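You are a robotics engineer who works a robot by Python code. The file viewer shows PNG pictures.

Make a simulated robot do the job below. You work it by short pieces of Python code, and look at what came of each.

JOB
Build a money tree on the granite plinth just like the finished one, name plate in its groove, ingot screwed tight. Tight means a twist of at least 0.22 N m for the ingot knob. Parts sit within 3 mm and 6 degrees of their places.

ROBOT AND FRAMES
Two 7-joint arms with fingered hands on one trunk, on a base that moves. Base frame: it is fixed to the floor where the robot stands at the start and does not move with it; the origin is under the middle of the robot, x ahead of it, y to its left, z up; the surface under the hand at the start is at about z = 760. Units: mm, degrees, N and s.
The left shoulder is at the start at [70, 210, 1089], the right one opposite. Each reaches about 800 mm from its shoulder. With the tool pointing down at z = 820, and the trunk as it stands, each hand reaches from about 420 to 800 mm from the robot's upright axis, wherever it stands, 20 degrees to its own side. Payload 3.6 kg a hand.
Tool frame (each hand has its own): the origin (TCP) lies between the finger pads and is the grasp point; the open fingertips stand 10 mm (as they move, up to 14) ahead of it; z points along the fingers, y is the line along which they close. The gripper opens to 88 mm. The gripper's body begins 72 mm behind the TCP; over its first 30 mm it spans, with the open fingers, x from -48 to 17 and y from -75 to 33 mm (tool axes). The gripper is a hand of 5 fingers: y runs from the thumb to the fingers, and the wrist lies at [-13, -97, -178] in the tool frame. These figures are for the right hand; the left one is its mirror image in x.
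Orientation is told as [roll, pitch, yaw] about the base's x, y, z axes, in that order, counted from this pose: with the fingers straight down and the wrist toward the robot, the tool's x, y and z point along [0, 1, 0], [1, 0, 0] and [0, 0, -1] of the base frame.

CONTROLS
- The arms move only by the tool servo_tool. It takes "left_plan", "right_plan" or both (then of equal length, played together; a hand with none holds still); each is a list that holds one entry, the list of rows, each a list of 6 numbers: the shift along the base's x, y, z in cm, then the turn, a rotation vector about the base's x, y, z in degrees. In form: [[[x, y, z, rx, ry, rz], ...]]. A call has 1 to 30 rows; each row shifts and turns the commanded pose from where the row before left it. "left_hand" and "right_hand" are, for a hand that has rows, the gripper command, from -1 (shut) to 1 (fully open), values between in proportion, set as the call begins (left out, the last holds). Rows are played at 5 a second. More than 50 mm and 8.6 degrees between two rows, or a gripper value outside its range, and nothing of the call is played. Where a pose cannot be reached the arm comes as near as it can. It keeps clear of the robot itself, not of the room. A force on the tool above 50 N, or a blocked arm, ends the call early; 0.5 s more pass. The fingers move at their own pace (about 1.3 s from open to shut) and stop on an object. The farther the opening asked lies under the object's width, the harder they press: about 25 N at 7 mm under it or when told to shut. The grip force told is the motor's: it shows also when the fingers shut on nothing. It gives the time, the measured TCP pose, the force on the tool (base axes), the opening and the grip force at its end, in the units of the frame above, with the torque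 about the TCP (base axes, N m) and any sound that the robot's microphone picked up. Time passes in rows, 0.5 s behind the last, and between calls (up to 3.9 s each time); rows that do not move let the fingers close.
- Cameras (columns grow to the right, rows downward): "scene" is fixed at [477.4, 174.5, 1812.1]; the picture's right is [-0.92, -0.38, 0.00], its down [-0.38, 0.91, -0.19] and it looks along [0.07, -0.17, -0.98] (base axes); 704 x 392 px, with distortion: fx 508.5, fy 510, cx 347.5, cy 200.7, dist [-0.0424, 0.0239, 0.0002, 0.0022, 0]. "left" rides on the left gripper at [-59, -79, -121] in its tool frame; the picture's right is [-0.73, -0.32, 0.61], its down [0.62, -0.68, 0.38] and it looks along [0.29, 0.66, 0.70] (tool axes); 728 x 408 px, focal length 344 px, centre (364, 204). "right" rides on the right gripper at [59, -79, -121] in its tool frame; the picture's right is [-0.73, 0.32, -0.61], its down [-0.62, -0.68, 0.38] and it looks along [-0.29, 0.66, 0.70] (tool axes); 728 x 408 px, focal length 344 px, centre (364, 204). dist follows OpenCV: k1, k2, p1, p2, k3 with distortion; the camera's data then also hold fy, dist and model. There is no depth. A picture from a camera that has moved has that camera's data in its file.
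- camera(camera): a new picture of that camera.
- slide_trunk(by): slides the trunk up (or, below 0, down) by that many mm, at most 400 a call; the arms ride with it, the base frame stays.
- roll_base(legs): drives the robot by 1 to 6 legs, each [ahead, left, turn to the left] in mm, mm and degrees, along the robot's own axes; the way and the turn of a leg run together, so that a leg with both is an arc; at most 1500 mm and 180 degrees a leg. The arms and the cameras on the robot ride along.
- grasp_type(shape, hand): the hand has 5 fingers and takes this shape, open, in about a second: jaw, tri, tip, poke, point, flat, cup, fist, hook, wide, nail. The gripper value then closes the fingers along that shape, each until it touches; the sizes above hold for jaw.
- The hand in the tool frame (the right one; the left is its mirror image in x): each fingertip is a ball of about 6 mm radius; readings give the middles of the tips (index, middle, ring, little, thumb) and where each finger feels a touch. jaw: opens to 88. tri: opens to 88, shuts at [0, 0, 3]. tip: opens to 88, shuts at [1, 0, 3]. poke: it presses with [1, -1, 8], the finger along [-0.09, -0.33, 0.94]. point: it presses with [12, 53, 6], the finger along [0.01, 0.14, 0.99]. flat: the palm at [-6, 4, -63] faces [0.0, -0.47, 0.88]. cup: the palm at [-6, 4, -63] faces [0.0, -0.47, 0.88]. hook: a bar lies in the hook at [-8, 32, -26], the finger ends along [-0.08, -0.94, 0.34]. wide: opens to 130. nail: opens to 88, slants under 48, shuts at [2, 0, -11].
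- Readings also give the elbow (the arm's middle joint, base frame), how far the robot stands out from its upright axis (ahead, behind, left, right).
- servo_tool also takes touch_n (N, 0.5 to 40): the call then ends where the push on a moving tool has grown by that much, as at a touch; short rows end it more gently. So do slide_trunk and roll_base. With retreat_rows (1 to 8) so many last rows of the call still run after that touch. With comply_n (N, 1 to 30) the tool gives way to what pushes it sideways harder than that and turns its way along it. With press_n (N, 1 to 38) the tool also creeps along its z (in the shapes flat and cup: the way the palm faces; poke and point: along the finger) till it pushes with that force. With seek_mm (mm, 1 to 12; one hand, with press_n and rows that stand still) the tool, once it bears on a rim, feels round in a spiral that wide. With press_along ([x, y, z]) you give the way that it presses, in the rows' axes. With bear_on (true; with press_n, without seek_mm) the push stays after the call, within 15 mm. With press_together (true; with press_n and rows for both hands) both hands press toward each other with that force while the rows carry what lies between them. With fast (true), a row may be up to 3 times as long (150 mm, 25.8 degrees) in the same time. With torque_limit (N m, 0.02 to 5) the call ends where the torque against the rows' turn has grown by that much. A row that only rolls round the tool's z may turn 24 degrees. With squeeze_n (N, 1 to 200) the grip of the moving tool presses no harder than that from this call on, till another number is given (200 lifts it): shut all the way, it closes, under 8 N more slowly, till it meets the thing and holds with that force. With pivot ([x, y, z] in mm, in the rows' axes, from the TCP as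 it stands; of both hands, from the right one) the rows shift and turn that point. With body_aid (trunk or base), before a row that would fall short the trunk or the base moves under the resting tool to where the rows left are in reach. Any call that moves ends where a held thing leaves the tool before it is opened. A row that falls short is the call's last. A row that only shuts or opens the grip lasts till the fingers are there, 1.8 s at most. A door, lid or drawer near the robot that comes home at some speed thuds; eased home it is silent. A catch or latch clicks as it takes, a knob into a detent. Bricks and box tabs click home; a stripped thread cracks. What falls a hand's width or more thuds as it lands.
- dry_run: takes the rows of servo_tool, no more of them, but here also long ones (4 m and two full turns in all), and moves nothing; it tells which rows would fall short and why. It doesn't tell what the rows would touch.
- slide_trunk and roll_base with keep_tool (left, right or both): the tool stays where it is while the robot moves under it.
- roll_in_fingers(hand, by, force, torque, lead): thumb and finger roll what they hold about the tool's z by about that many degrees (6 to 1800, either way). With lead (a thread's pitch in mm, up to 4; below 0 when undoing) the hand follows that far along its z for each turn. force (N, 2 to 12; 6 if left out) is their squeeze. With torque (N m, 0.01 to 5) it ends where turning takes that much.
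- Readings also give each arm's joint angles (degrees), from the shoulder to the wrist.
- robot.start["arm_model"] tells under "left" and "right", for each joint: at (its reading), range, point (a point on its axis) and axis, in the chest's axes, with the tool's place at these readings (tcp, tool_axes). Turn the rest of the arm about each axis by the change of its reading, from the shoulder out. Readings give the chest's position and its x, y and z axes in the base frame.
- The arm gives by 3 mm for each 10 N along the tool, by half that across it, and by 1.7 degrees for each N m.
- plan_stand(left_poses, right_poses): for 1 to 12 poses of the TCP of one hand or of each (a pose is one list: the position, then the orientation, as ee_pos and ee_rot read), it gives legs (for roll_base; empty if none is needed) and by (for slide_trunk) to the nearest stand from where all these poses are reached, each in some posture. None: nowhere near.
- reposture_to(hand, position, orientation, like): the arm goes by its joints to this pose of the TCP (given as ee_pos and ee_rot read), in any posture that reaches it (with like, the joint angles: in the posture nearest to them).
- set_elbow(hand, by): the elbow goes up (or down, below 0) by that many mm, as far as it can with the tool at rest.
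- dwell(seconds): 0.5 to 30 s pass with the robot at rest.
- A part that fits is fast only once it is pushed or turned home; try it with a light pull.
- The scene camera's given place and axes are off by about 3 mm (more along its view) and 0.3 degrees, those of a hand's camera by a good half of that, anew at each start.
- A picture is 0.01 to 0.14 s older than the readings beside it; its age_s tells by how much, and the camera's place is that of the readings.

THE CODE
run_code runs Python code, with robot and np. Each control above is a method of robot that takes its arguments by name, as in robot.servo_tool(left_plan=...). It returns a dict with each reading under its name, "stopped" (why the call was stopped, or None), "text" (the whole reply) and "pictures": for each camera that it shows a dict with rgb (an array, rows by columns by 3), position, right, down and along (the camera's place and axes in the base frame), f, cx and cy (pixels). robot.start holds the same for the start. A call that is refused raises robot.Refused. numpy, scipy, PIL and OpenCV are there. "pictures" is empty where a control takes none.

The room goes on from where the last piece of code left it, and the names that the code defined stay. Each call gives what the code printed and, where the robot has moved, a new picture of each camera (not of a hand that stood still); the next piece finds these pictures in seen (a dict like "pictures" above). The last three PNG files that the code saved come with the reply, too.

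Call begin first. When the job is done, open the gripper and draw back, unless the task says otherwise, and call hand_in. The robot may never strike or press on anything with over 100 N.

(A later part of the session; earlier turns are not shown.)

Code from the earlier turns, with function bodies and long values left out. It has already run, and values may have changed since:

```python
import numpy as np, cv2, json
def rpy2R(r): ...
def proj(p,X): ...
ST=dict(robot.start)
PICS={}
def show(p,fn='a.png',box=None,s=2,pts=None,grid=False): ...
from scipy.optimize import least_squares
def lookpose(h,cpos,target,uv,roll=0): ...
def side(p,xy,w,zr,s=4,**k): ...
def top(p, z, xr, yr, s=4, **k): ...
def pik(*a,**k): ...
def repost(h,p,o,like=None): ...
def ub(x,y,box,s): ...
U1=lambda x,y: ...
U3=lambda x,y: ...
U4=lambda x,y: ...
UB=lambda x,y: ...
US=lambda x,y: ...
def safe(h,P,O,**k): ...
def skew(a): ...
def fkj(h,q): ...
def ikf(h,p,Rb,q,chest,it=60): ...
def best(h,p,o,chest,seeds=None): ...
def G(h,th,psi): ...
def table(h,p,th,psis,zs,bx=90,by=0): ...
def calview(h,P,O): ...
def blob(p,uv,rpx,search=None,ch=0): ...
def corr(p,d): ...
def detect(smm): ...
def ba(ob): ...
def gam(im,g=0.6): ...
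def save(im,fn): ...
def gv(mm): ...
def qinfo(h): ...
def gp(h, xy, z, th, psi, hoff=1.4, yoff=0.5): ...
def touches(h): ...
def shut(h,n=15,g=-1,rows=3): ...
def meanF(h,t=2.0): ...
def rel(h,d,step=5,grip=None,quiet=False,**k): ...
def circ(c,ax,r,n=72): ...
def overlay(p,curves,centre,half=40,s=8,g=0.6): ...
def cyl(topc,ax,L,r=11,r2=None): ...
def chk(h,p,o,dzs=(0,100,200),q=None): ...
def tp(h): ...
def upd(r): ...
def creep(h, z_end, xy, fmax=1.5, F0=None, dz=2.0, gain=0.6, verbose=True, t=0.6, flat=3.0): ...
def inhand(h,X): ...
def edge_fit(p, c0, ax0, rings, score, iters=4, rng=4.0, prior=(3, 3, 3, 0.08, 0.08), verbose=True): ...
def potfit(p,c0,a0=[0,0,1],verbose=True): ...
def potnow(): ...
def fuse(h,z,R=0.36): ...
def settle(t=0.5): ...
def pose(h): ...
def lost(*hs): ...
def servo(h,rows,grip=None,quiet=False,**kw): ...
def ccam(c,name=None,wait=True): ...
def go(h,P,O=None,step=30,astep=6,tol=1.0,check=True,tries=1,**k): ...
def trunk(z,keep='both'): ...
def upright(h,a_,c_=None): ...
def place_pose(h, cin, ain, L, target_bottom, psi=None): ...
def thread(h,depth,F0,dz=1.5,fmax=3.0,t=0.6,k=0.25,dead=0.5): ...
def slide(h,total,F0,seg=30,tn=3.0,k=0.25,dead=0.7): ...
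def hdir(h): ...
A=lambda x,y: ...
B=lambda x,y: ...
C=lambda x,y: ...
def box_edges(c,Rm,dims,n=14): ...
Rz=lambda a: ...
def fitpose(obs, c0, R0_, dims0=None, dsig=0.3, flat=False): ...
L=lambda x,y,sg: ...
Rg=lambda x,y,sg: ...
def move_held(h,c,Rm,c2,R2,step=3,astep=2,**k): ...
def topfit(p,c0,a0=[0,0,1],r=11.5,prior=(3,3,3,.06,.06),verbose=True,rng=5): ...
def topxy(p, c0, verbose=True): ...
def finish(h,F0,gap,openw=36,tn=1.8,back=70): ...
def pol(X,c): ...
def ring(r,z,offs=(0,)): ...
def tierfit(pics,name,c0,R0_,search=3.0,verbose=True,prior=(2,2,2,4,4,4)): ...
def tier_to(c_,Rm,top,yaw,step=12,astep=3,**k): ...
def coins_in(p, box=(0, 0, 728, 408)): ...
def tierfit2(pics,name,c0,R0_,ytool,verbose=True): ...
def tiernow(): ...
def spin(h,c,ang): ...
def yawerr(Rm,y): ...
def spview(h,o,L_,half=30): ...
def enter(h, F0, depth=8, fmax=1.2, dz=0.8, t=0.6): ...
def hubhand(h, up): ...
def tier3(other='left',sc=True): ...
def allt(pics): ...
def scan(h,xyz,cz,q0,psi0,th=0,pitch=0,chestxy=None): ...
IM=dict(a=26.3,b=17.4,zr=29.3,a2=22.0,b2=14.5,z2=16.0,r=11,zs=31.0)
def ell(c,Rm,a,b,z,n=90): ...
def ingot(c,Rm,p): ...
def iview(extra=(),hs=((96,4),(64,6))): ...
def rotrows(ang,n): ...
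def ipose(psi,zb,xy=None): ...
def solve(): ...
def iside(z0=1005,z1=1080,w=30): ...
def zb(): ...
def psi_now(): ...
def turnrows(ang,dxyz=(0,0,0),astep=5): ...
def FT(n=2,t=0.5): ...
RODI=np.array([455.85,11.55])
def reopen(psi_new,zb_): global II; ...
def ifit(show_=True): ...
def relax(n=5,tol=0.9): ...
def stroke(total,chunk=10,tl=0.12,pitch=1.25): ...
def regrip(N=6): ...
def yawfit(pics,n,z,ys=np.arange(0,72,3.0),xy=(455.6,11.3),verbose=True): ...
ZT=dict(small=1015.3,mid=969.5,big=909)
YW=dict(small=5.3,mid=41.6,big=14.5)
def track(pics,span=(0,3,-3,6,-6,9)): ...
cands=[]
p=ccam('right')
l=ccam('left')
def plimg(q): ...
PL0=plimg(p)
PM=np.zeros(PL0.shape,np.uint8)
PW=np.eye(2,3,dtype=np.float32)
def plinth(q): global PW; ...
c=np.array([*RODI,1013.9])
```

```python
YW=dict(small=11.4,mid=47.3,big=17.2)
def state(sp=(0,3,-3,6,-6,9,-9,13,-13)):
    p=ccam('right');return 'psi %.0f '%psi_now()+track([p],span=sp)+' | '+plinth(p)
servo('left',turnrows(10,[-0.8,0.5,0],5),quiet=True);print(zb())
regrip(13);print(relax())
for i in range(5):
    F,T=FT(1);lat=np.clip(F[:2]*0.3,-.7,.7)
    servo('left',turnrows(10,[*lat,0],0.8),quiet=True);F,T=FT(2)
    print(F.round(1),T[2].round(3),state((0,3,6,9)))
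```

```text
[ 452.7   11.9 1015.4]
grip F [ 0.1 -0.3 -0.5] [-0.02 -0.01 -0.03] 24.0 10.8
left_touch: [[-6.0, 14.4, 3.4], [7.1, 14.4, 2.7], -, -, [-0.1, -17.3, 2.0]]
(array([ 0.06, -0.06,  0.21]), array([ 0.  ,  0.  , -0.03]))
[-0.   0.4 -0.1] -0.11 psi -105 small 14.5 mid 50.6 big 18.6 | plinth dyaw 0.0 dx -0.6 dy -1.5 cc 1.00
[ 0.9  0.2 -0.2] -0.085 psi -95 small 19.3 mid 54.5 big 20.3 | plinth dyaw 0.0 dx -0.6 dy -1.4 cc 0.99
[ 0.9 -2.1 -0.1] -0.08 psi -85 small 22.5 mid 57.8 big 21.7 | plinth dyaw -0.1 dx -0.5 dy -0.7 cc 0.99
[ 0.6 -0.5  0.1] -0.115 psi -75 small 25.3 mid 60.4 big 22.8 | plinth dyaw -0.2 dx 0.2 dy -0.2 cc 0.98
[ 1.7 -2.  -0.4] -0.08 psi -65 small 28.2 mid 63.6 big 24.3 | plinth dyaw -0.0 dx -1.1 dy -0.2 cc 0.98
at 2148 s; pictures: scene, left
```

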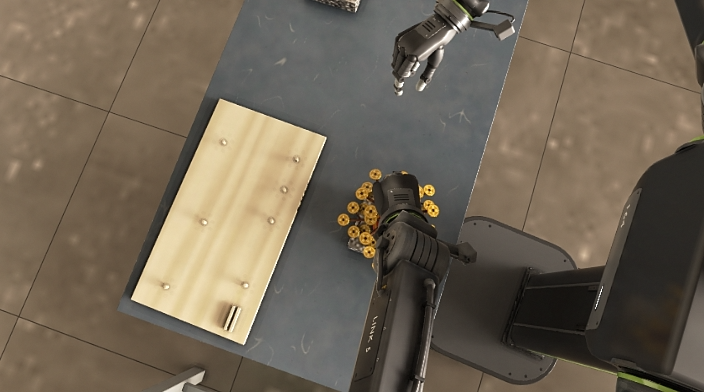

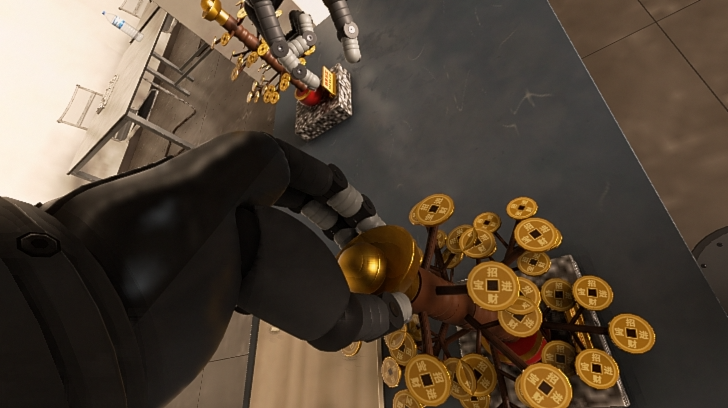

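```python
for i in range(2):
    F,T=FT(1);lat=np.clip(F[:2]*0.3,-.7,.7)
    servo('left',turnrows(10,[*lat,0],0.7),quiet=True);F,T=FT(1)
    print(F.round(1),T[2].round(3),state((0,3,6)))
print(relax());t0=ST['clock']
r=servo('left',turnrows(-96,[0.3,0.6,-0.3],14),quiet=True,torque_limit=0.3,fast=True);print(r['stopped'],ST['clock']-t0,r['left_wrist_force'],r['left_wrist_torque'],ST['left_ee_rot'])
F,T=FT(2);print(F.round(1),T[2].round(3))
servo('left',[[0]*6]*7,grip=gv(74),quiet=True)
print(state((0,-3,-6,-9)))
l=ccam('left');allt_=lambda q:[yawfit([q],n,ZT[n]-(.8 if n=='small' else 0),ys=[YW[n]-2,YW[n],YW[n]+2]) for n in ZT];allt_(l)
c=np.array([454.2,11.5,1014.0])
save(np.hstack([overlay(l,ingot(c,Rz(y),l)[:1],c+[0,0,22],70,4) for y in (-141,-134,-127)]),'a.png')
```

```text
[ 1.3 -2.8 -0.2] -0.07 psi -55 small 30.6 mid 65.5 big 25.1 | plinth dyaw 0.0 dx -1.1 dy -0.3 cc 0.98
[ 3.  -4.4  0.2] -0.06 psi -45 small 32.7 mid 67.6 big 26.0 | plinth dyaw 0.1 dx -1.3 dy 0.4 cc 0.98
(array([-2.05, -1.67,  0.16]), array([0.  , 0.02, 0.03]))
None 1.800000000000182 [-2.9, 3.4, -0.2] [0.04, -0.02, 0.17] [0.0, -0.3, -140.2]
[-2.6  3.6  0.2] 0.145
psi -140 small 28.6 mid 64.6 big 24.5 | plinth dyaw -0.3 dx 0.0 dy -0.2 cc 0.98
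small tier [ 453.57   11.86 1014.56] tilt [-0.01  0.16] yaw 28.6 n 3 good 2
mid tier [454.25  11.48 969.47] tilt [-0.03 -0.06] yaw 64.6 n 3 good 2
big tier [454.04  10.89 908.99] tilt [ 0.15 -0.02] yaw 24.6 n 6 good 5
at 2170 s; pictures: scene, left, a.png
```

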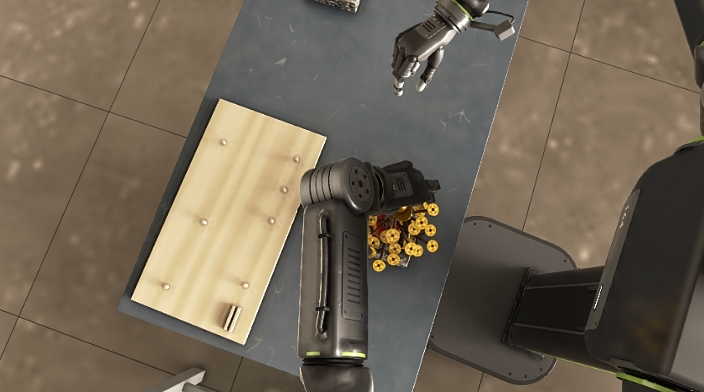

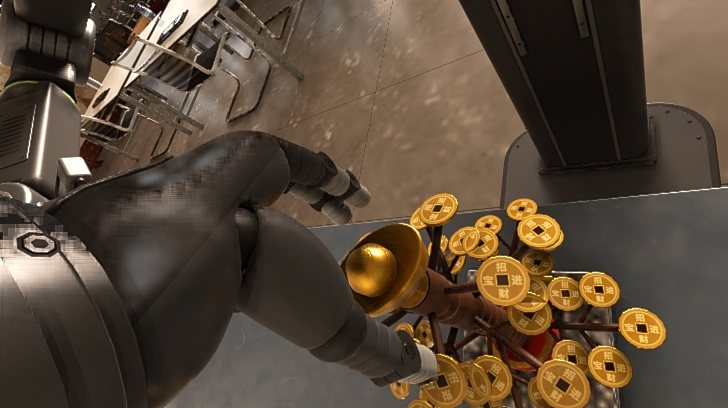

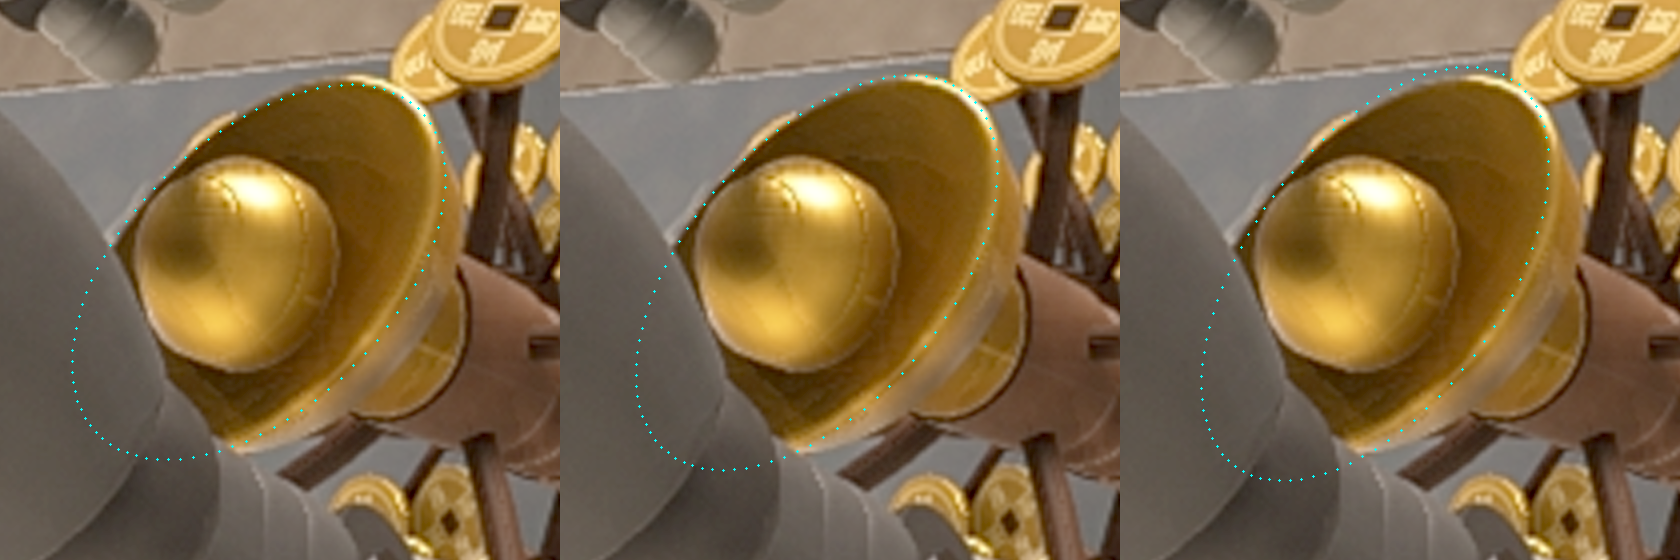

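```python
RODI=np.array([455.4,11.7]);ZB=1014.0
reopen(46,ZB+1.8)
for i in range(3): rel('left',[0,0,0.01],5,quiet=True);settle()
print(zb());d=RODI-zb()[:2]
if np.hypot(*d)>0.4: rel('left',[*d,0],5,quiet=True)
F0=meanF('left',1.0)
regrip(20);print(relax(),zb())
def quick(ang,astep=14,tl=0.5,unload=4):
    t0=ST['clock']
    r=servo('left',turnrows(-ang,[0,0,-1.25*ang/360],astep),quiet=True,torque_limit=tl,fast=True);print(r['stopped'],'t',round(ST['clock']-t0,1),'F',r['left_wrist_force'],'T',r['left_wrist_torque'],'psi %.1f'%psi_now(),'open',r['left_opening'],r['left_finger_force']);print([x for x in r['text'].split('\n') if 'sound' in x.lower() or 'crack' in x.lower() or 'click' in x.lower()])
    F,T=FT(2);print('   hold',F.round(1),T[2].round(3))
    if unload: servo('left',turnrows(unload,astep=5),quiet=True);F,T=FT(1);print('   unloaded',F.round(1),T[2].round(3))
quick(60)
print(state((0,-3,-6,-9,-12)));touches('left')
```

```text
open 73.6 [[-7.5, 42.7, 3.1], [7.3, 43.1, 3.0], [20.1, -5.2, -46.7], [31.0, -7.2, -52.3], [-0.1, -43.8, 1.4]] [-0.22 -0.16  0.07]
left est [ 454.7   12.8 1041. ] rot [-0.1, 0.1, 46.5] F [-0.15, 0.13, -0.13] open 73.6 grip 0.1
[ 454.5   11.8 1016. ]
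grip F [-0.4 -0.2  0.1] [-0.01  0.01  0.01] 21.5 19.5
left_touch: [[-7.7, 14.3, 3.3], [6.9, 14.1, 2.0], -, -, [-0.2, -16.7, 1.7]]
(array([-0.42,  0.25,  0.02]), array([ 0.03, -0.02,  0.01])) [ 455.2   11.9 1015.7]
None t 1.6 F [0.7, 4.4, -0.7] T [0.02, -0.06, 0.2] psi -13.5 open 21.1 19.8
[]
   hold [ 1.5  2.8 -0.1] 0.23
   unloaded [ 2.6 -1.  -1.9] 0.09
psi -9 small 21.6 mid 58.2 big 21.4 | plinth dyaw -0.9 dx -0.4 dy 0.0 cc 0.98
at 2195 s; pictures: scene, left
```

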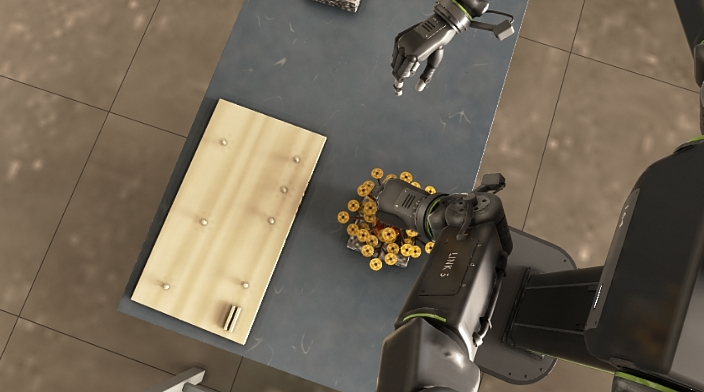

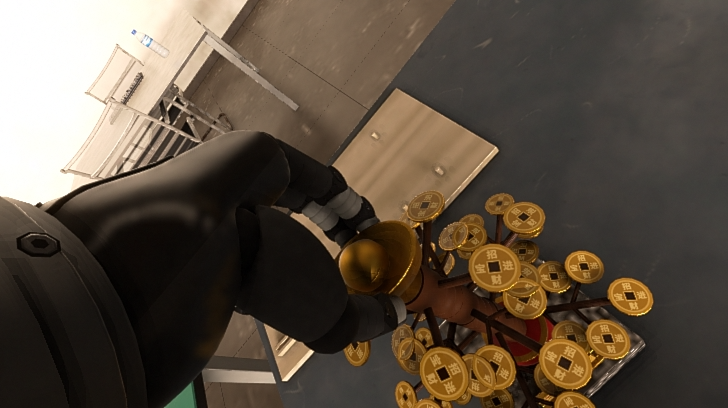

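```python
def plyaw(s_): return float(s_.split('dyaw')[1].split()[0])
for k in range(2):
    print(relax())
    quick(36,astep=12,unload=5)
    s_=state((0,-3,-6,-9,-12));print(s_);touches('left')
    if abs(plyaw(s_))>5: break
```

```text
(array([ 2.1 , -0.13, -0.62]), array([ 0.02, -0.04, -0.02]))
None t 1.2 F [3.3, 2.4, -3.1] T [0.04, -0.02, 0.33] psi -45.2 open 20.3 20.2
[]
   hold [ 2.4  0.3 -3.3] 0.475
   unloaded [-0.1 -1.9 -2.1] 0.43
psi -40 small 17.4 mid 53.7 big 18.3 | plinth dyaw -2.7 dx 1.1 dy -1.5 cc 0.98
(array([-0.23, -1.55, -3.04]), array([-0.02,  0.01,  0.17]))
None t 1.2 F [1.0, -1.3, -5.0] T [-0.03, -0.1, 0.28] psi -76.1 open 20.4 20.3
[]
   hold [ 1.2 -1.1 -4.4] 0.29
   unloaded [-2.  -0.5 -5.3] 0.21
psi -71 small 6.5 mid 43.2 big 7.7 | plinth dyaw 48.3 dx -24.2 dy -49.7 cc 0.33
at 2214 s; pictures: scene, left
```

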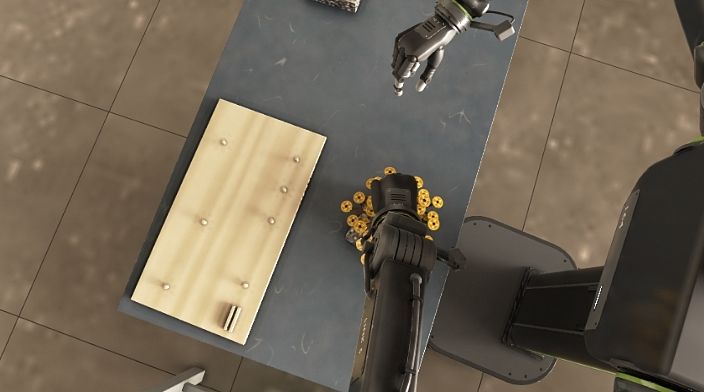

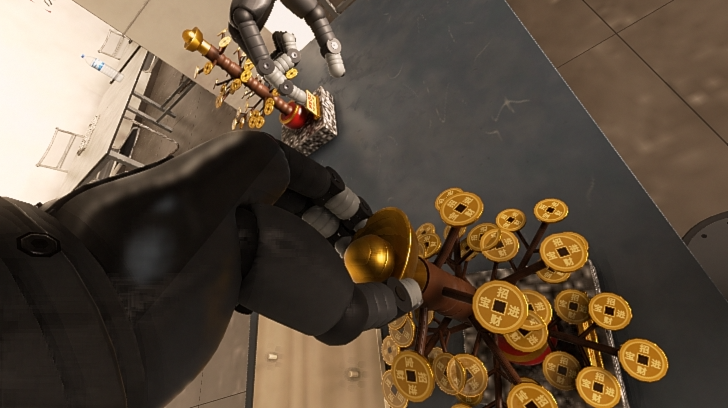

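```python
servo('left',turnrows(4,[0,0,-0.8],2),quiet=True);print(FT(2))
servo('left',[[0]*6]*7,grip=gv(76),quiet=True);print(meanF('left',0.6),ST['left_opening'])
rel('left',[0,0,45],8,quiet=True,touch_n=3)
p=ccam('right');l=ccam('left')
for n in ZT: yawfit([p],n,ZT[n]-(.8 if n=='small' else 0))
show(p,'a.png',(0,20,330,408),3)
save(gam(top(p,798.5,(370,540),(-80,100),6,grid=10)),'b.png')
for a in (-8,-10,-12,-14):
    M=cv2.getRotationMatrix2D(((90-11)*3,(530-456)*3),-a,1).astype(np.float32);PW=M.copy()
    try: print(a,plinth(p))
    except Exception as ex: print(a,'fail')
```

```text
(array([-3.13,  0.  , -1.4 ]), array([0.03, 0.  , 0.26]))
[0.01 0.11 0.15] 75.0
small tier [ 453.1     9.81 1014.28] tilt [-0.11 -0.08] yaw 6.1 n 2 good 2
      next best tier [ 459.43   11.1  1014.34] tilt [-0.12  0.02] yaw 26.8 n 1 good 1
mid tier [453.24   8.39 969.34] tilt [-0.   -0.37] yaw 43.3 n 4 good 3
      next best tier [456.09  11.45 971.09] tilt [-0.02 -0.08] yaw 36.6 n 2 good 2
big tier [453.29   9.57 908.62] tilt [-0.29 -0.05] yaw 7.7 n 12 good 12
      next best tier [453.32   9.84 908.44] tilt [-0.29 -0.05] yaw 42.8 n 8 good 4
-8 plinth dyaw -13.3 dx -2.5 dy -1.2 cc 0.95
-10 plinth dyaw -13.3 dx -2.5 dy -1.2 cc 0.95
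-12 plinth dyaw -13.3 dx -2.5 dy -1.2 cc 0.95
-14 plinth dyaw -13.3 dx -2.5 dy -1.2 cc 0.95
at 2223 s; pictures: scene, left, a.png, b.png
```

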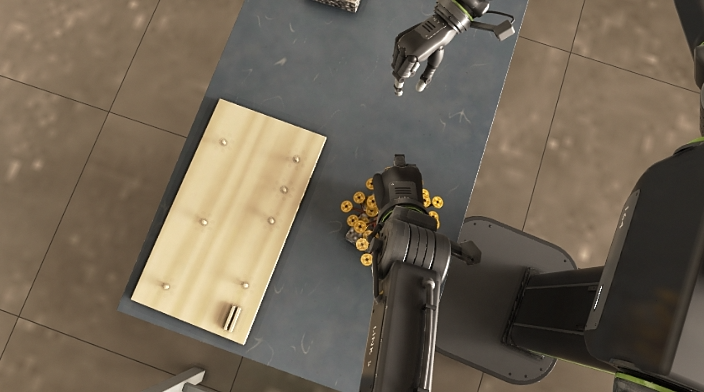

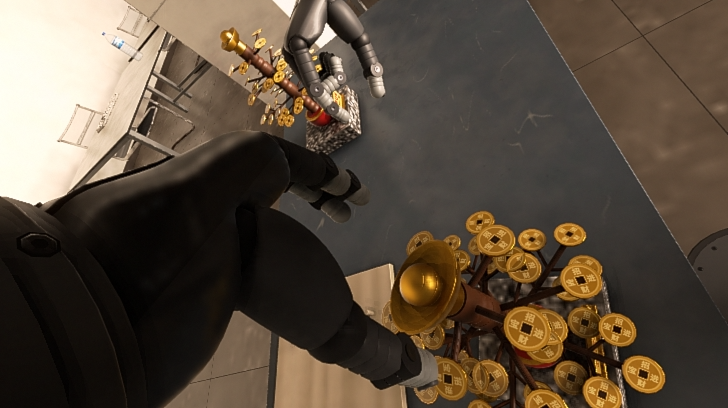

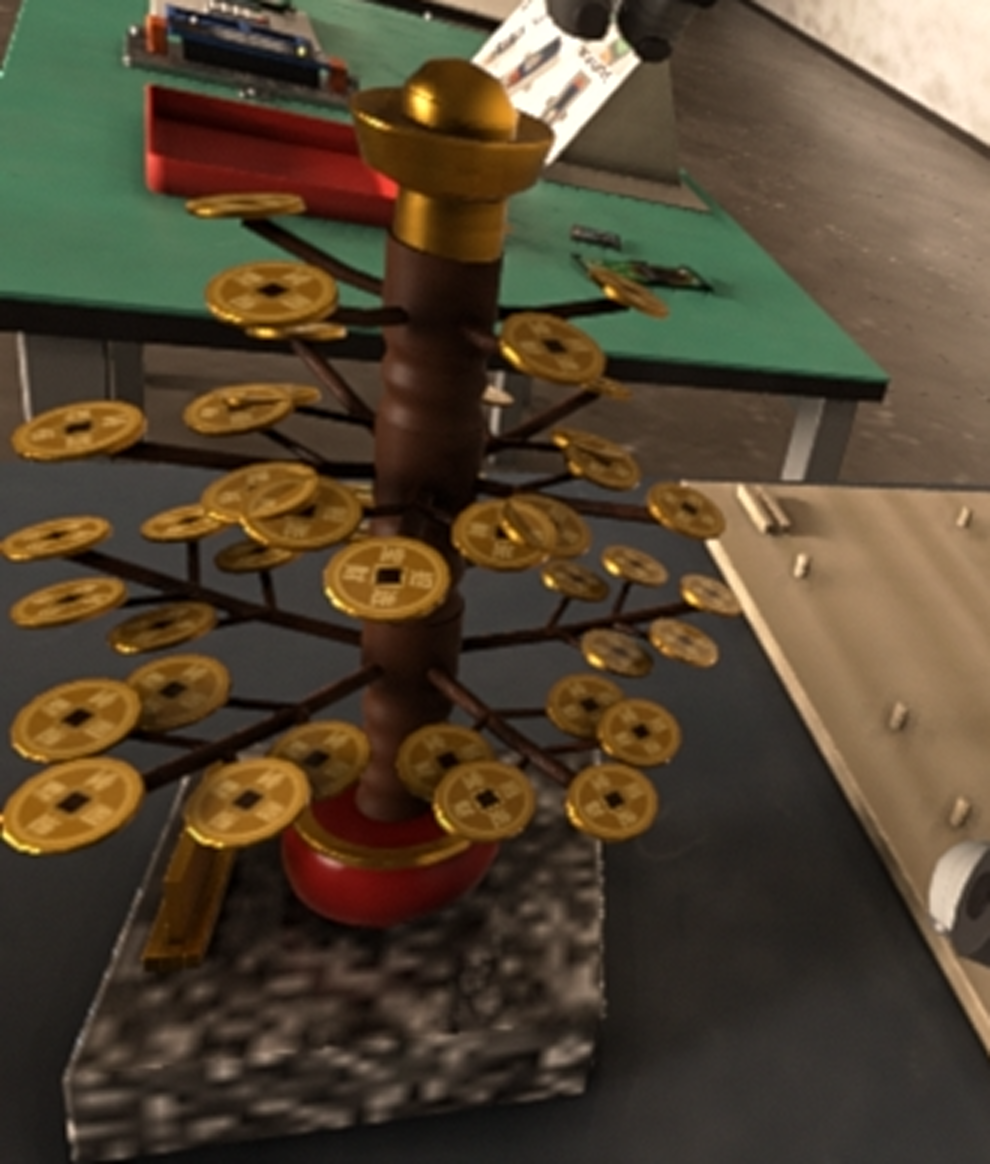

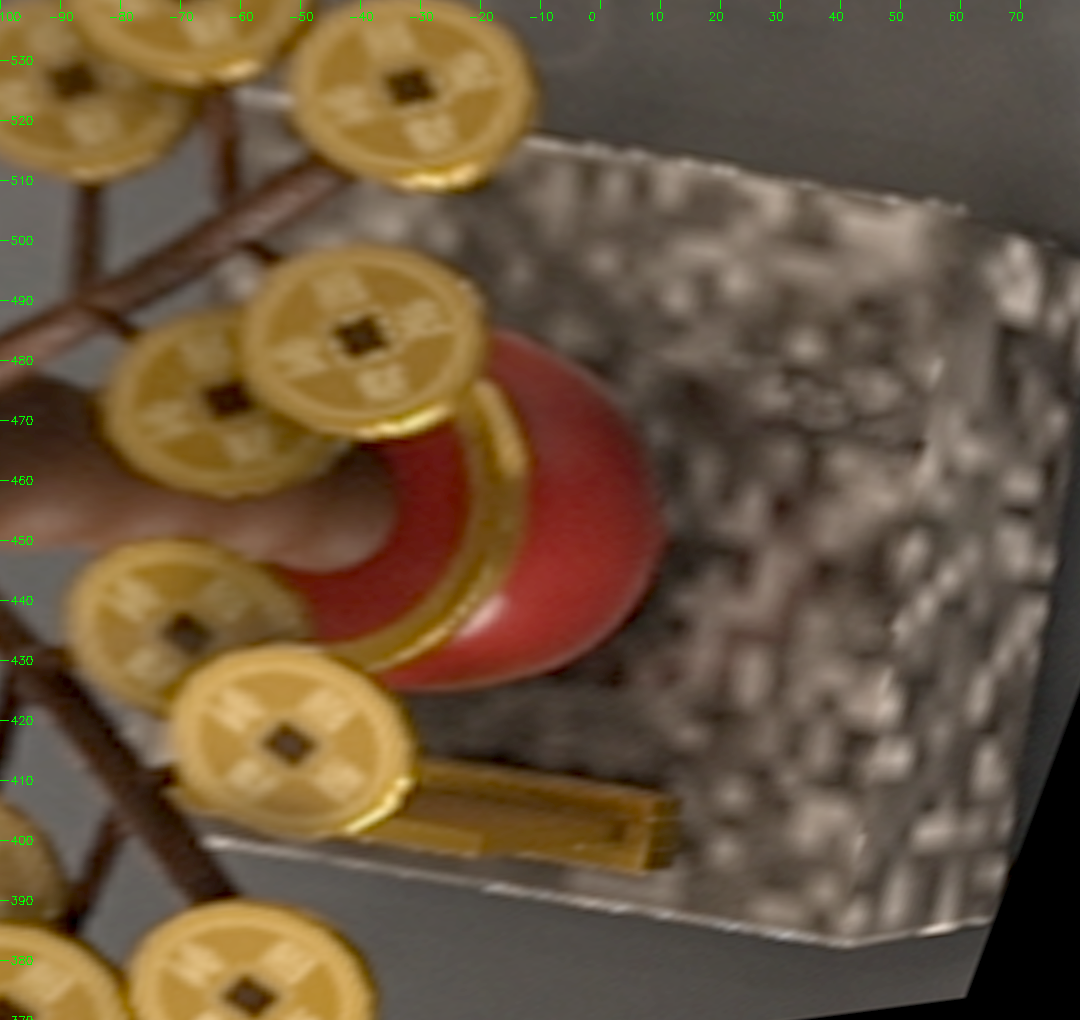

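```python
T_=np.array([771,-476,1043.]);c_=[]
for k,q in PICS.items():
    try:
        d=T_-q['position'];uv=proj(q,T_)
        if d@q['along']>0 and 0<uv[0]<q['rgb'].shape[1] and 0<uv[1]<q['rgb'].shape[0]: c_.append((round(np.linalg.norm(d)),k,np.round(q['position']),uv.round()))
    except Exception as ex: pass
c_.sort(key=lambda a:a[0]);print(*c_[:8],sep='\n')
ims=[gam(side(PICS[k],T_[:2],40,(1000,1070),6,grid=10)) for _,k,_,_ in c_[:3]]
if ims: save(np.hstack(ims),'a.png')
cz=ST['chest position'][2]
PC=np.array([453.4,9.7]);Rp=Rz(-9.1)[:2,:2]
for h,off,psis in (('left',(-48,68),(-20,-40,-55)),('right',(48,-68),(15,30,45))):
    for psi in psis: chk(h,[*(PC+Rp@off),782],G(h,52,psi),dzs=(1050-cz,1120-cz,1180-cz),q=[60,44,-81,110,58,-49,54])
```

```text
(273, 'f4', array([ 562., -402., 1201.]), array([275.,  88.]))
(324, 'f3', array([ 479., -361.,  962.]), array([312.,  68.]))
(428, 'f2', array([ 430., -217., 1028.]), array([427., 229.]))
(431, 'f1', array([ 491., -159., 1124.]), array([366.,  24.]))
left
     [416.76  84.44 782.  ]
     [-52   0 -20]
     dz-193: m17 [ 31  69 -61 127  84 -22  37] ez944
     dz-123: m26 [ 21  62 -59 118  89 -20  20] ez973
     dz-63: m37 [  52   59 -104  107   27    6   88] ez1064
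left
     [416.76  84.44 782.  ]
     [-52   0 -40]
     dz-193: m29 [ 25  57 -44 115 107 -50   4] ez893
     dz-123: m31 [ 18  51 -43 106 105 -50  -6] ez928
     dz-63: m29 [ 14  44 -42  96 104 -52 -16] ez960
left
     [416.76  84.44 782.  ]
     [-52   0 -55]
     dz-193: m20 [ 40  54 -57 106 118 -61 -10] ez906
     dz-123: m21 [ 33  49 -57  97 116 -60 -19] ez945
     dz-63: m20 [ 29  43 -57  86 115 -61 -28] ez978
right
     [490.04 -65.04 782.  ]
     [52  0 15]
     dz-193: m27 [ 38  55 -61 117  71 -28  51] ez905
     dz-123: m36 [ 33  51 -64 108  75 -22  38] ez948
     dz-63: m45 [  56   48 -102   97   51    3   72] ez1049
right
     [490.04 -65.04 782.  ]
     [52  0 30]
     dz-193: m36 [ 35  48 -50 107  96 -45  18] ez879
     dz-123: m36 [ 26  41 -46  98  95 -45   6] ez911
     dz-63: m34 [ 21  35 -42  87  96 -47  -6] ez942
right
     [490.04 -65.04 782.  ]
     [52  0 45]
     dz-193: m24 [ 43  43 -55  95 111 -57  -1] ez887
     dz-123: m24 [ 36  38 -53  86 109 -57 -11] ez925
     dz-63: m22 [ 32  32 -52  75 108 -59 -21] ez961
at 2223 s; pictures: a.png
```

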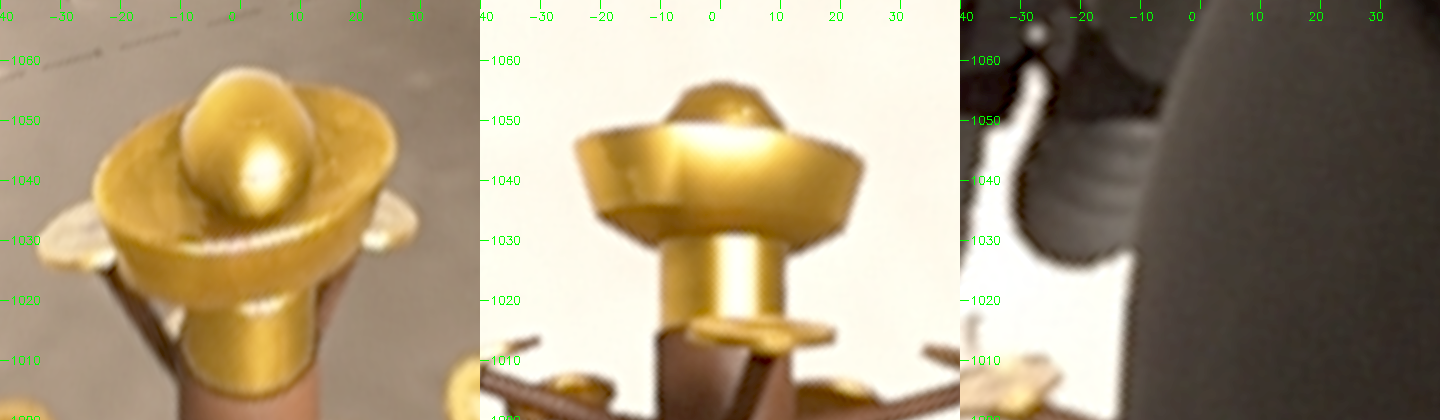

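```python
from scipy.ndimage import map_coordinates
def ingfit(q,c,yaw0,dz=True,verbose=True):
    # rim ellipse on colour edges, outline part only
    im=q['rgb'].astype(float);g=cv2.GaussianBlur((im[...,0]-im[...,2])/(im.sum(2)+30),(0,0),0.7)
    def sil(x):
        Rm=Rz(x[0]);cc=np.array(c)+[x[1],x[2],x[3]]
        P=np.vstack([ell(cc,Rm,IM['a'],IM['b'],IM['zr'],120),ell(cc,Rm,IM['a2'],IM['b2'],IM['z2'],120)]);return proj(q,P)
    x=np.array([yaw0,0,0,0.])
    for it in range(6):
        U=sil(x);hull=cv2.convexHull(U.astype(np.float32),returnPoints=False)[:,0];cen=U.mean(0);ob=[]
        for a,i in enumerate(hull):
            t=U[hull[(a+1)%len(hull)]]-U[hull[a-1]];n=np.array([t[1],-t[0]]);n/=np.linalg.norm(n)+1e-9
            if n@(U[i]-cen)<0:n=-n
            w=6 if it<2 else 3;s_=np.arange(-w,w+.01,.25);pr=map_coordinates(g,[U[i,1]+s_*n[1],U[i,0]+s_*n[0]],order=1);d=pr[:-6]-pr[6:];k=d.argmax()
            if d[k]>0.09 and pr[-1]<0.2 and pr[0]>0.25: ob.append((i,n,U[i]+n*s_[k+3]))
        f=lambda x:np.r_[[(sil(x)[i]-u)@n/.4 for i,n,u in ob],x[1:]/[1.5,1.5,.7]]
        sol=least_squares(f,x,loss='cauchy');x=sol.x
    if verbose: print('   ingot yaw %.1f'%x[0],'c',(np.array(c)+x[1:]).round(1),'n',len(ob),'rms %.2f'%np.sqrt(np.mean((sol.fun[:-3]*.4)**2)))
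    return x[0],np.array(c)+x[1:]
yl,cl=ingfit(l,[453.2,10.2,1013.8],-45);yr,cr=ingfit(p,[453.2,9.6,1013.8],-45)
save(np.hstack([overlay(l,ingot(cl,Rz(yl),l),cl+[0,0,22],70,5),overlay(p,ingot(cr,Rz(yr),p),cr+[0,0,22],50,7)]),'a.png')
IY0=yr;P_before=p
```

```text
ingot yaw -34.5 c [ 453.1   10.9 1013.9] n 34 rms 0.36
   ingot yaw -38.3 c [ 454.2   21.5 1011.4] n 51 rms 0.44
at 2223 s; pictures: a.png
```

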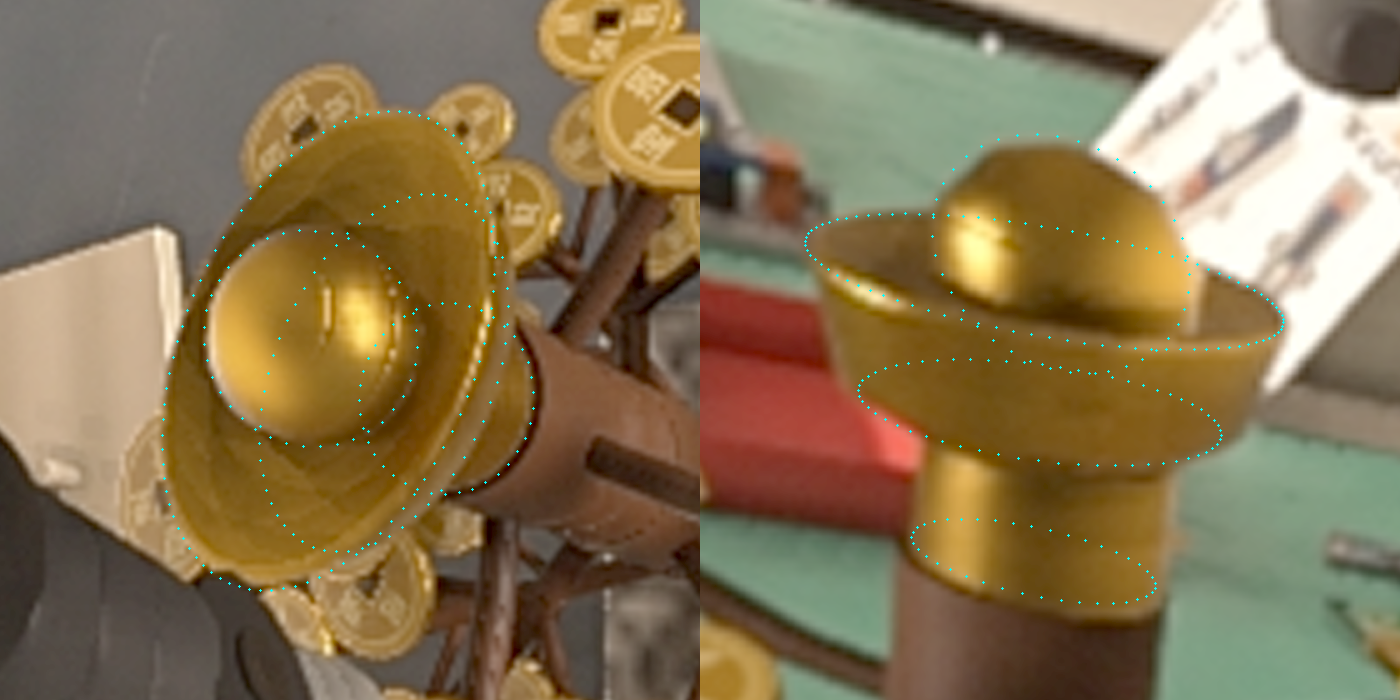

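```python
RODI=np.array([452.9,10.7]);YW=dict(small=6.1,mid=43.3,big=7.7)
def track(pics,span=(0,3,-3,6,-6,9)):
    out=[]
    for n in YW:
        y=yawfit(pics,n,ZT[n]-(0.8 if n=='small' else 0),ys=[YW[n]+d for d in span],xy=TXY,verbose=False);YW[n]+=(y-YW[n]+36)%72-36;out.append('%s %.1f'%(n,YW[n]))
    return ' '.join(out)
TXY=(453.3,9.6)
P,R1=ipose(-34.5,1045,RODI);go('left',P,R1,step=8,astep=6)
P,R1=ipose(-34.5,1016.0,RODI);go('left',P,R1,step=5,tol=.6,touch_n=3)
l=ccam('left');ingfit(l,[*RODI,1013.9],-34.5);print(zb())
F0=meanF('left',1.0);T0=np.mean([FT(1)[1] for i in range(4)],0);print('T0',T0)
regrip(22);print(relax())
SND=[]
for i in range(12):
    F,T=FT(3);print('psi %.1f'%psi_now(),F.round(1),'Tz %.3f'%(T[2]-T0[2]),ST['left_opening'])
    if T[2]-T0[2]>0.31: break
    lat=np.clip(F[:2]*0.25,-.6,.6) if np.hypot(*F[:2])>0.8 else np.zeros(2)
    r=servo('left',turnrows(-(3 if T[2]<0.2 else 1.5),[*lat,-0.3 if F[2]<-1.5 else 0],1.5),quiet=True);SND.append(r['text'])
s_=state((0,-2,-4));print(s_)
```

```text
left est [ 453.7   11.3 1070. ] rot [-0.2, 0.2, -34.3] F [0.04, -0.31, 0.18] open 75.0 grip 0.1
left est [ 454.1   10.8 1040.8] rot [-0.2, 0.2, -34.3] F [-0.31, -0.31, -0.07] open 75.0 grip 0.1
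   ingot yaw -37.8 c [ 448.6   10.8 1017.5] n 32 rms 0.67
[ 453.1   10.8 1016.7]
T0 [-0.02  0.    0.01]
grip F [-2.3  0.1  0.1] [ 0.   -0.01  0.03] 21.9 22.2
left_touch: [[-7.8, 14.1, 2.4], [6.6, 13.8, 2.3], -, -, [-0.5, -16.7, 1.7]]
(array([0.44, 0.8 , 0.19]), array([ 0.  , -0.02,  0.02]))
psi -34.4 [-4.1 -0.2 -0.1] Tz -0.007 21.2
psi -37.3 [-3.3 -0.4  0. ] Tz 0.029 21.2
psi -40.1 [-2.3 -1.   0.1] Tz 0.152 21.6
psi -42.9 [ 1.9 -0.7 -0.3] Tz 0.336 21.1
psi -43 small 6.6 mid 43.0 big 7.6 | plinth dyaw -13.5 dx -2.1 dy -0.6 cc 0.95
at 2253 s; pictures: scene, left
```

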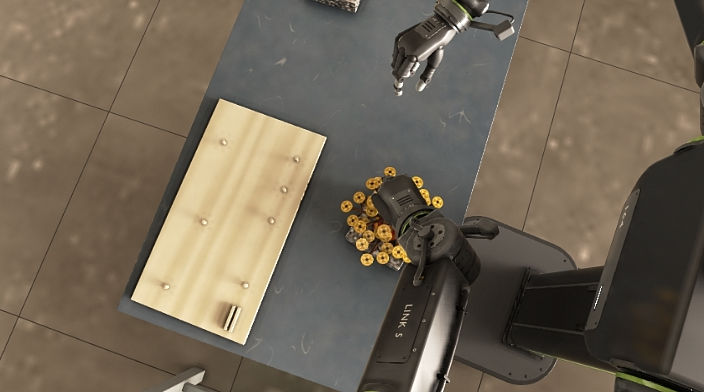

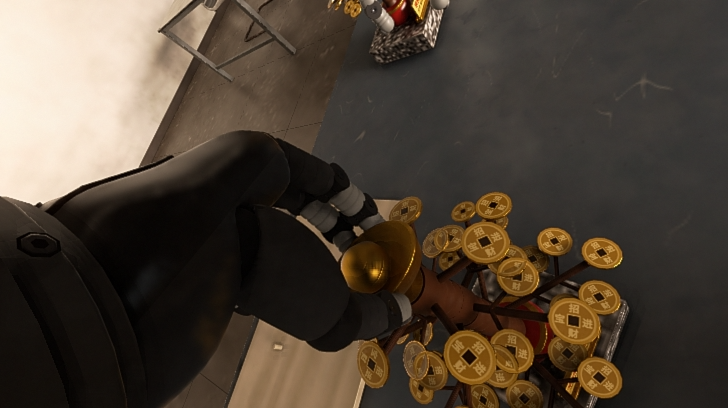

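```python
for i in range(4):
    F,T=FT(3);print('psi %.1f'%psi_now(),F.round(1),'Tz %.3f'%(T[2]-T0[2]),ST['left_opening'],ST['clock'])
    if T[2]-T0[2]<0.29: r=servo('left',turnrows(-1.2,[0,0,0],1.2),quiet=True);SND.append(r['text'])
print(state((0,-2,-4)))
for i in range(6):
    F,T=FT(2)
    if T[2]-T0[2]<0.13: break
    servo('left',turnrows(2,[0,0,0],2),quiet=True)
print('unloaded to',T[2])
servo('left',[[0]*6]*7,grip=gv(76),quiet=True)
rel('left',[0,0,45],8,quiet=True,touch_n=3)
p=ccam('right');l=ccam('left');yl2,cl2=ingfit(l,cl,-35);print(state((0,-2,2)))
print([t for t in SND if 'crack' in t.lower()]);print(SND[-1][:900])
a=cv2.resize(P_before['rgb'][30:120,110:210],None,fx=7,fy=7,interpolation=cv2.INTER_CUBIC);b=cv2.resize(p['rgb'][30:120,110:210],None,fx=7,fy=7,interpolation=cv2.INTER_CUBIC);save(gam(np.hstack([a,b])),'a.png')
```

```text
psi -42.8 [ 1.9 -0.9 -0.3] Tz 0.359 21.1 2254.8
psi -42.8 [ 2.  -0.9 -0.2] Tz 0.356 21.1 2256.4
psi -42.6 [ 1.8 -1.1 -0.4] Tz 0.389 20.9 2257.9
psi -42.6 [ 0.9 -1.  -0.6] Tz 0.406 20.8 2259.4
psi -43 small 6.0 mid 43.1 big 7.6 | plinth dyaw -13.5 dx -2.4 dy -0.7 cc 0.95
unloaded to 0.075
   ingot yaw -37.7 c [ 451.1    9.2 1016.1] n 56 rms 0.38
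psi -40 small 6.2 mid 43.1 big 7.6 | plinth dyaw -13.4 dx -2.1 dy -1.0 cc 0.95
[]
clock: 2251.3
left_ee_pos: [452.9, 10.8, 1040.1]
left_ee_rot: [-0.2, 0.1, -42.9]
left_wrist_force: [1.3, -1.2, 0.2]
left_wrist_torque: [-0.01, 0.0, 0.29]
left_opening: 21.7
left_finger_force: 22.0
left_shape: tri
left_fingertips: [[-7.3, 18.2, 3.1], [8.3, 16.7, 3.3], [21.5, -4.5, -55.0], [30.7, -5.2, -59.3], [-0.9, -21.4, 2.3]]
left_touch: [[-6.4, 14.9, 2.7], [7.6, 13.4, 2.0], -, -, [-0.9, -17.0, 1.8]]
left_joint angles: [115.8, 32.7, -122.5, 131.6, 54.9, -43.9, 73.7]
left_elbow: [366.0, 348.2, 1351.2]
right_ee_pos: [513.0, -182.6, 1019.9]
right_ee_rot: [25.0, -23.8, 44.7]
right_wrist_force: [0.1, -0.7, 0.5]
right_wrist_torque: [-0.03, -0.01, -0.01]
right_opening: 28.2
right_finger_force: 0.0
right_shape: tip
right_fingertips: [[0.8, 21.3, 4.0], [-8.0, -3.4, -39.7], [-21.7, -6.5, -47.1], [-30.7, -6.7, -52.0], [0.3, -22.0, 2.6]]
right_joint angles: [54.7, 71.9, -70.8, 109.7, 133.3, -31.4,
at 2272 s; pictures: scene, left, a.png
```

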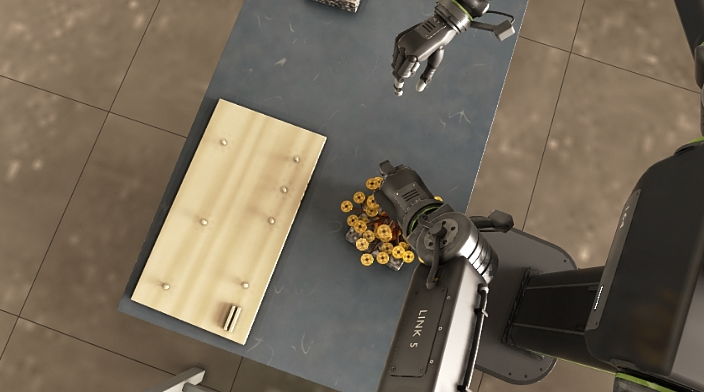

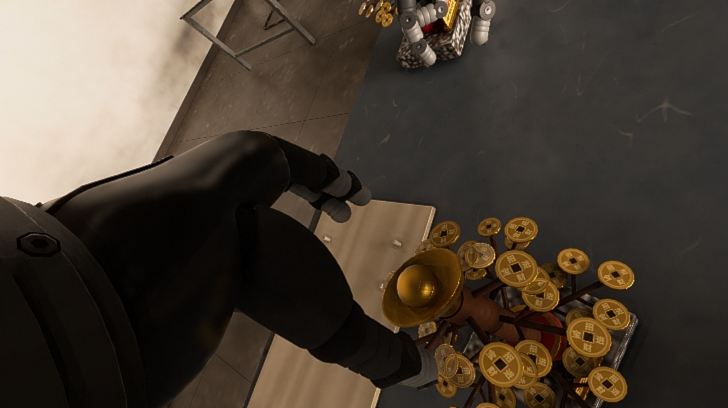

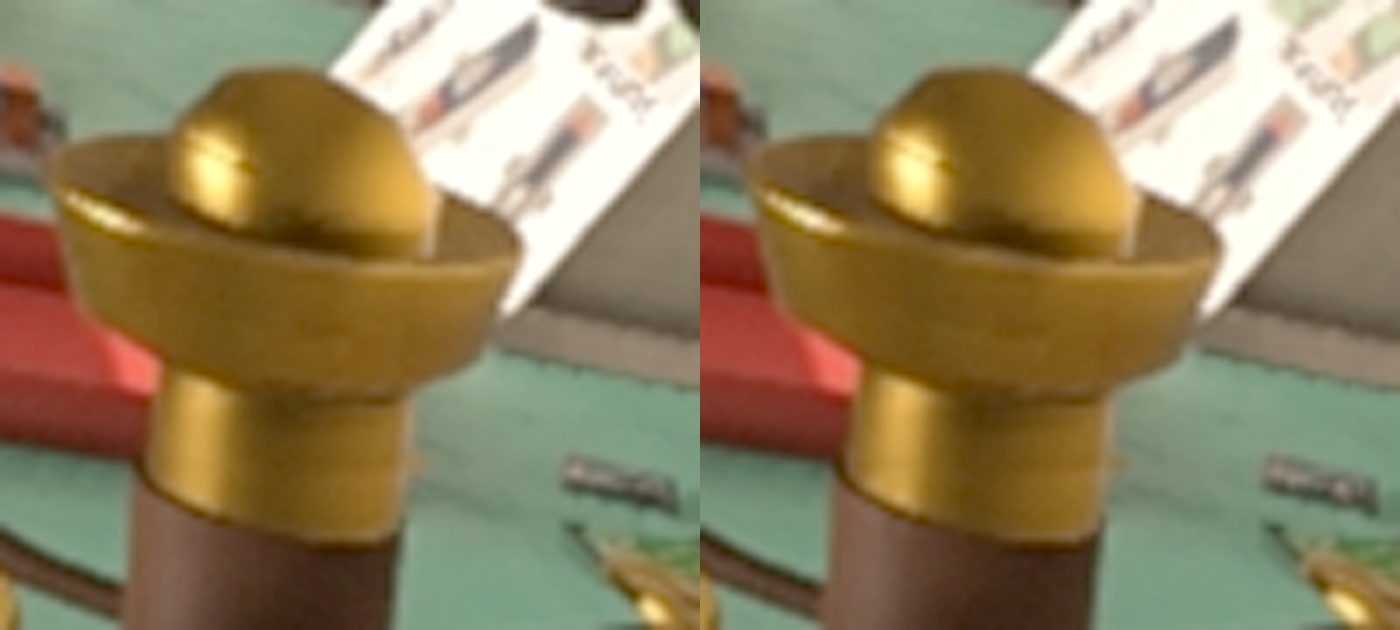

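```python
rel('left',[0,0,40],15,quiet=True)
go('left',[480,150,1130],[-20,0,-35],step=25,astep=5)
PC=np.array([453.3,9.7]);PY=-9.2
def ptip(h,yaw,gap,c=None):
    c=PC if c is None else c;sg=1 if h=='left' else -1
    return c+Rz(yaw)[:2,:2]@np.array([-46*sg,(62+6+gap)*sg])
OO={'left':G('left',52,-30),'right':G('right',52,30)}
def tcp_for(h,tip):
    Rr=rpy2R(OO[h]);b=np.array(ST[h+'_fingertips'][0]);return np.array([*tip,786.])-Rr@b
for h in ('left','right'): upd(robot.grasp_type(shape='poke',hand=h))
for h in ('left','right'): print(h,ST[h+'_fingertips'],ST[h+'_opening'])
ST0={}
for h in ('left','right'):
    Rr=rpy2R(OO[h]);hz=Rr[:2,2]/np.linalg.norm(Rr[:2,2]);ST0[h]=tcp_for(h,ptip(h,PY,8)-hz*85);print(ST0[h])
go('left',[*ST0['left'][:2],1080],OO['left'],step=25,astep=6)
go('right',[*ST0['right'][:2],1020],OO['right'],step=25,astep=6)
trunk(1130,None);print(ST['left_elbow'],ST['right_elbow'],pose('left')[0],pose('right')[0])
```

```text
left est [ 480.8  150.1 1130.7] rot [-19.9, -0.1, -34.8] F [-0.08, -0.12, 0.01] open 75.3 grip 0.2
left [[-3.5, -3.4, 1.7], [6.4, -2.9, -38.7], [20.6, -5.5, -46.1], [31.2, -6.9, -52.0], [-5.8, -3.2, -33.8]] 0.0
right [[2.5, 2.3, 3.3], [-8.3, -3.1, -35.1], [-20.9, -6.1, -43.6], [-32.6, -6.7, -47.3], [8.5, 2.0, -32.3]] 0.0
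[467.23 167.02 784.29]
[ 529.14 -151.02  786.06]
left est [ 467.3  166.5 1079.2] rot [-51.9, -0.3, -30.1] F [-0.36, -0.17, 0.44] open 0.0 grip 0.0
right est [ 528.7 -150.8 1020.1] rot [51.9, -0.2, 30.1] F [0.06, 0.39, -0.35] open 0.0 grip 0.0
trunk [46.8, -7.4, 1130.8] None
[215.4, 493.7, 1141.9] [269.8, -475.8, 1063.9] [467.4 165.  963.9] [ 530.  -149.7  905.7]
at 2290 s; pictures: scene, right, left
```

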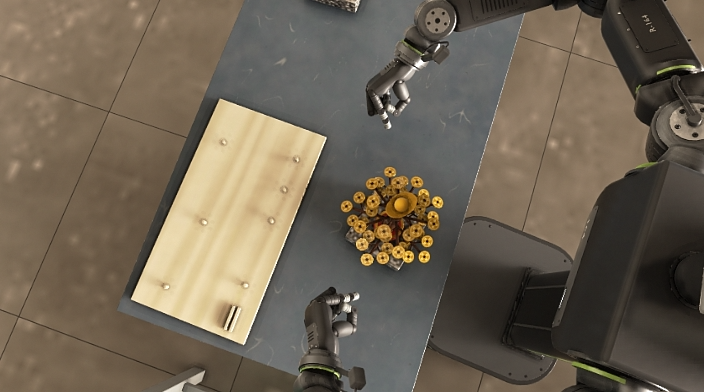

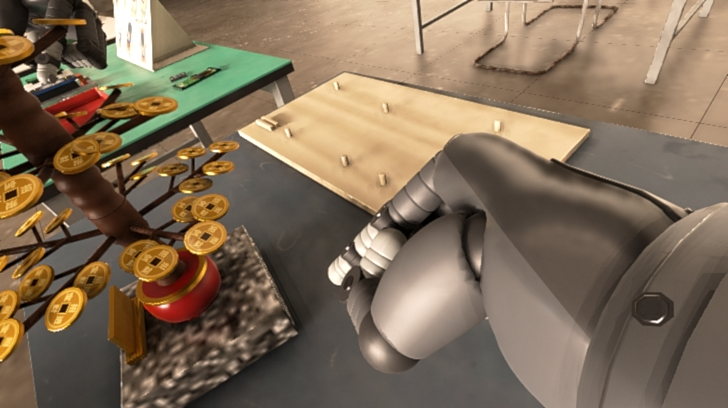

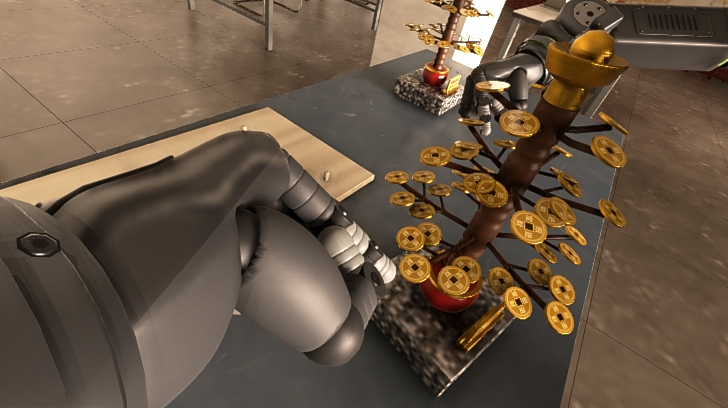

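```python
for h in ('left','right'):
    print(h,ST[h+'_fingertips'])
    Rr=rpy2R(OO[h]);hz=Rr[:2,2]/np.linalg.norm(Rr[:2,2]);P=tcp_for(h,ptip(h,PY,8)-hz*85)
    go(h,P+[0,0,40],OO[h],step=20,touch_n=4);go(h,P,OO[h],step=8,touch_n=3);print(ST[h+'_elbow'])
for h in ('left','right'):
    go(h,tcp_for(h,ptip(h,PY,15)),OO[h],step=8,touch_n=2.5)
l=ccam('left');p=ccam('right');s=ccam('scene')
def boxim(q,yaw,c): 
    im=gam(q['rgb'].copy(),.7)
    for E in box_edges(np.array([*c,778.7]),Rz(yaw),(124,124,39.5)):
        for u,v in proj(q,E): cv2.circle(im,(int(round(u)),int(round(v))),1,(0,255,255),-1)
    return im
save(np.vstack([boxim(l,PY,PC),boxim(p,PY,PC)]),'a.png')
```

```text
left [[-2.5, -3.7, 0.3], [6.4, -2.9, -38.7], [20.6, -5.5, -46.1], [31.2, -6.9, -52.0], [-5.8, -3.2, -33.8]]
left est [466.3 165.3 825.5] rot [-51.9, 0.2, -30.2] F [-0.1, -0.08, 0.47] open 0.0 grip 0.0
left est [466.7 165.2 783.9] rot [-52.2, -0.1, -29.7] F [0.03, -0.38, -0.19] open 0.0 grip 0.0
[234.1, 468.1, 1029.6]
right [[2.6, -0.5, 2.7], [-7.5, -2.4, -40.3], [-20.8, -5.6, -46.5], [-30.6, -7.2, -52.1], [5.2, -2.7, -34.0]]
right est [ 531.4 -149.2  824.9] rot [52.1, -0.3, 30.3] F [0.04, -0.24, 0.36] open 0.0 grip 0.0
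right est [ 530.9 -148.7  785.4] rot [52.1, -0.2, 30.3] F [0.31, 0.11, 0.26] open 0.0 grip 0.1
[278.0, -446.3, 1003.6]
left est [425.3  98.7 784.2] rot [-51.7, 0.1, -30.3] F [0.17, -0.31, -0.05] open 0.0 grip 0.1
right est [487.4 -82.4 785.4] rot [52.2, 0.0, 29.7] F [-0.03, 0.27, -0.13] open 0.0 grip 0.0
at 2321 s; pictures: scene, right, left, a.png
```

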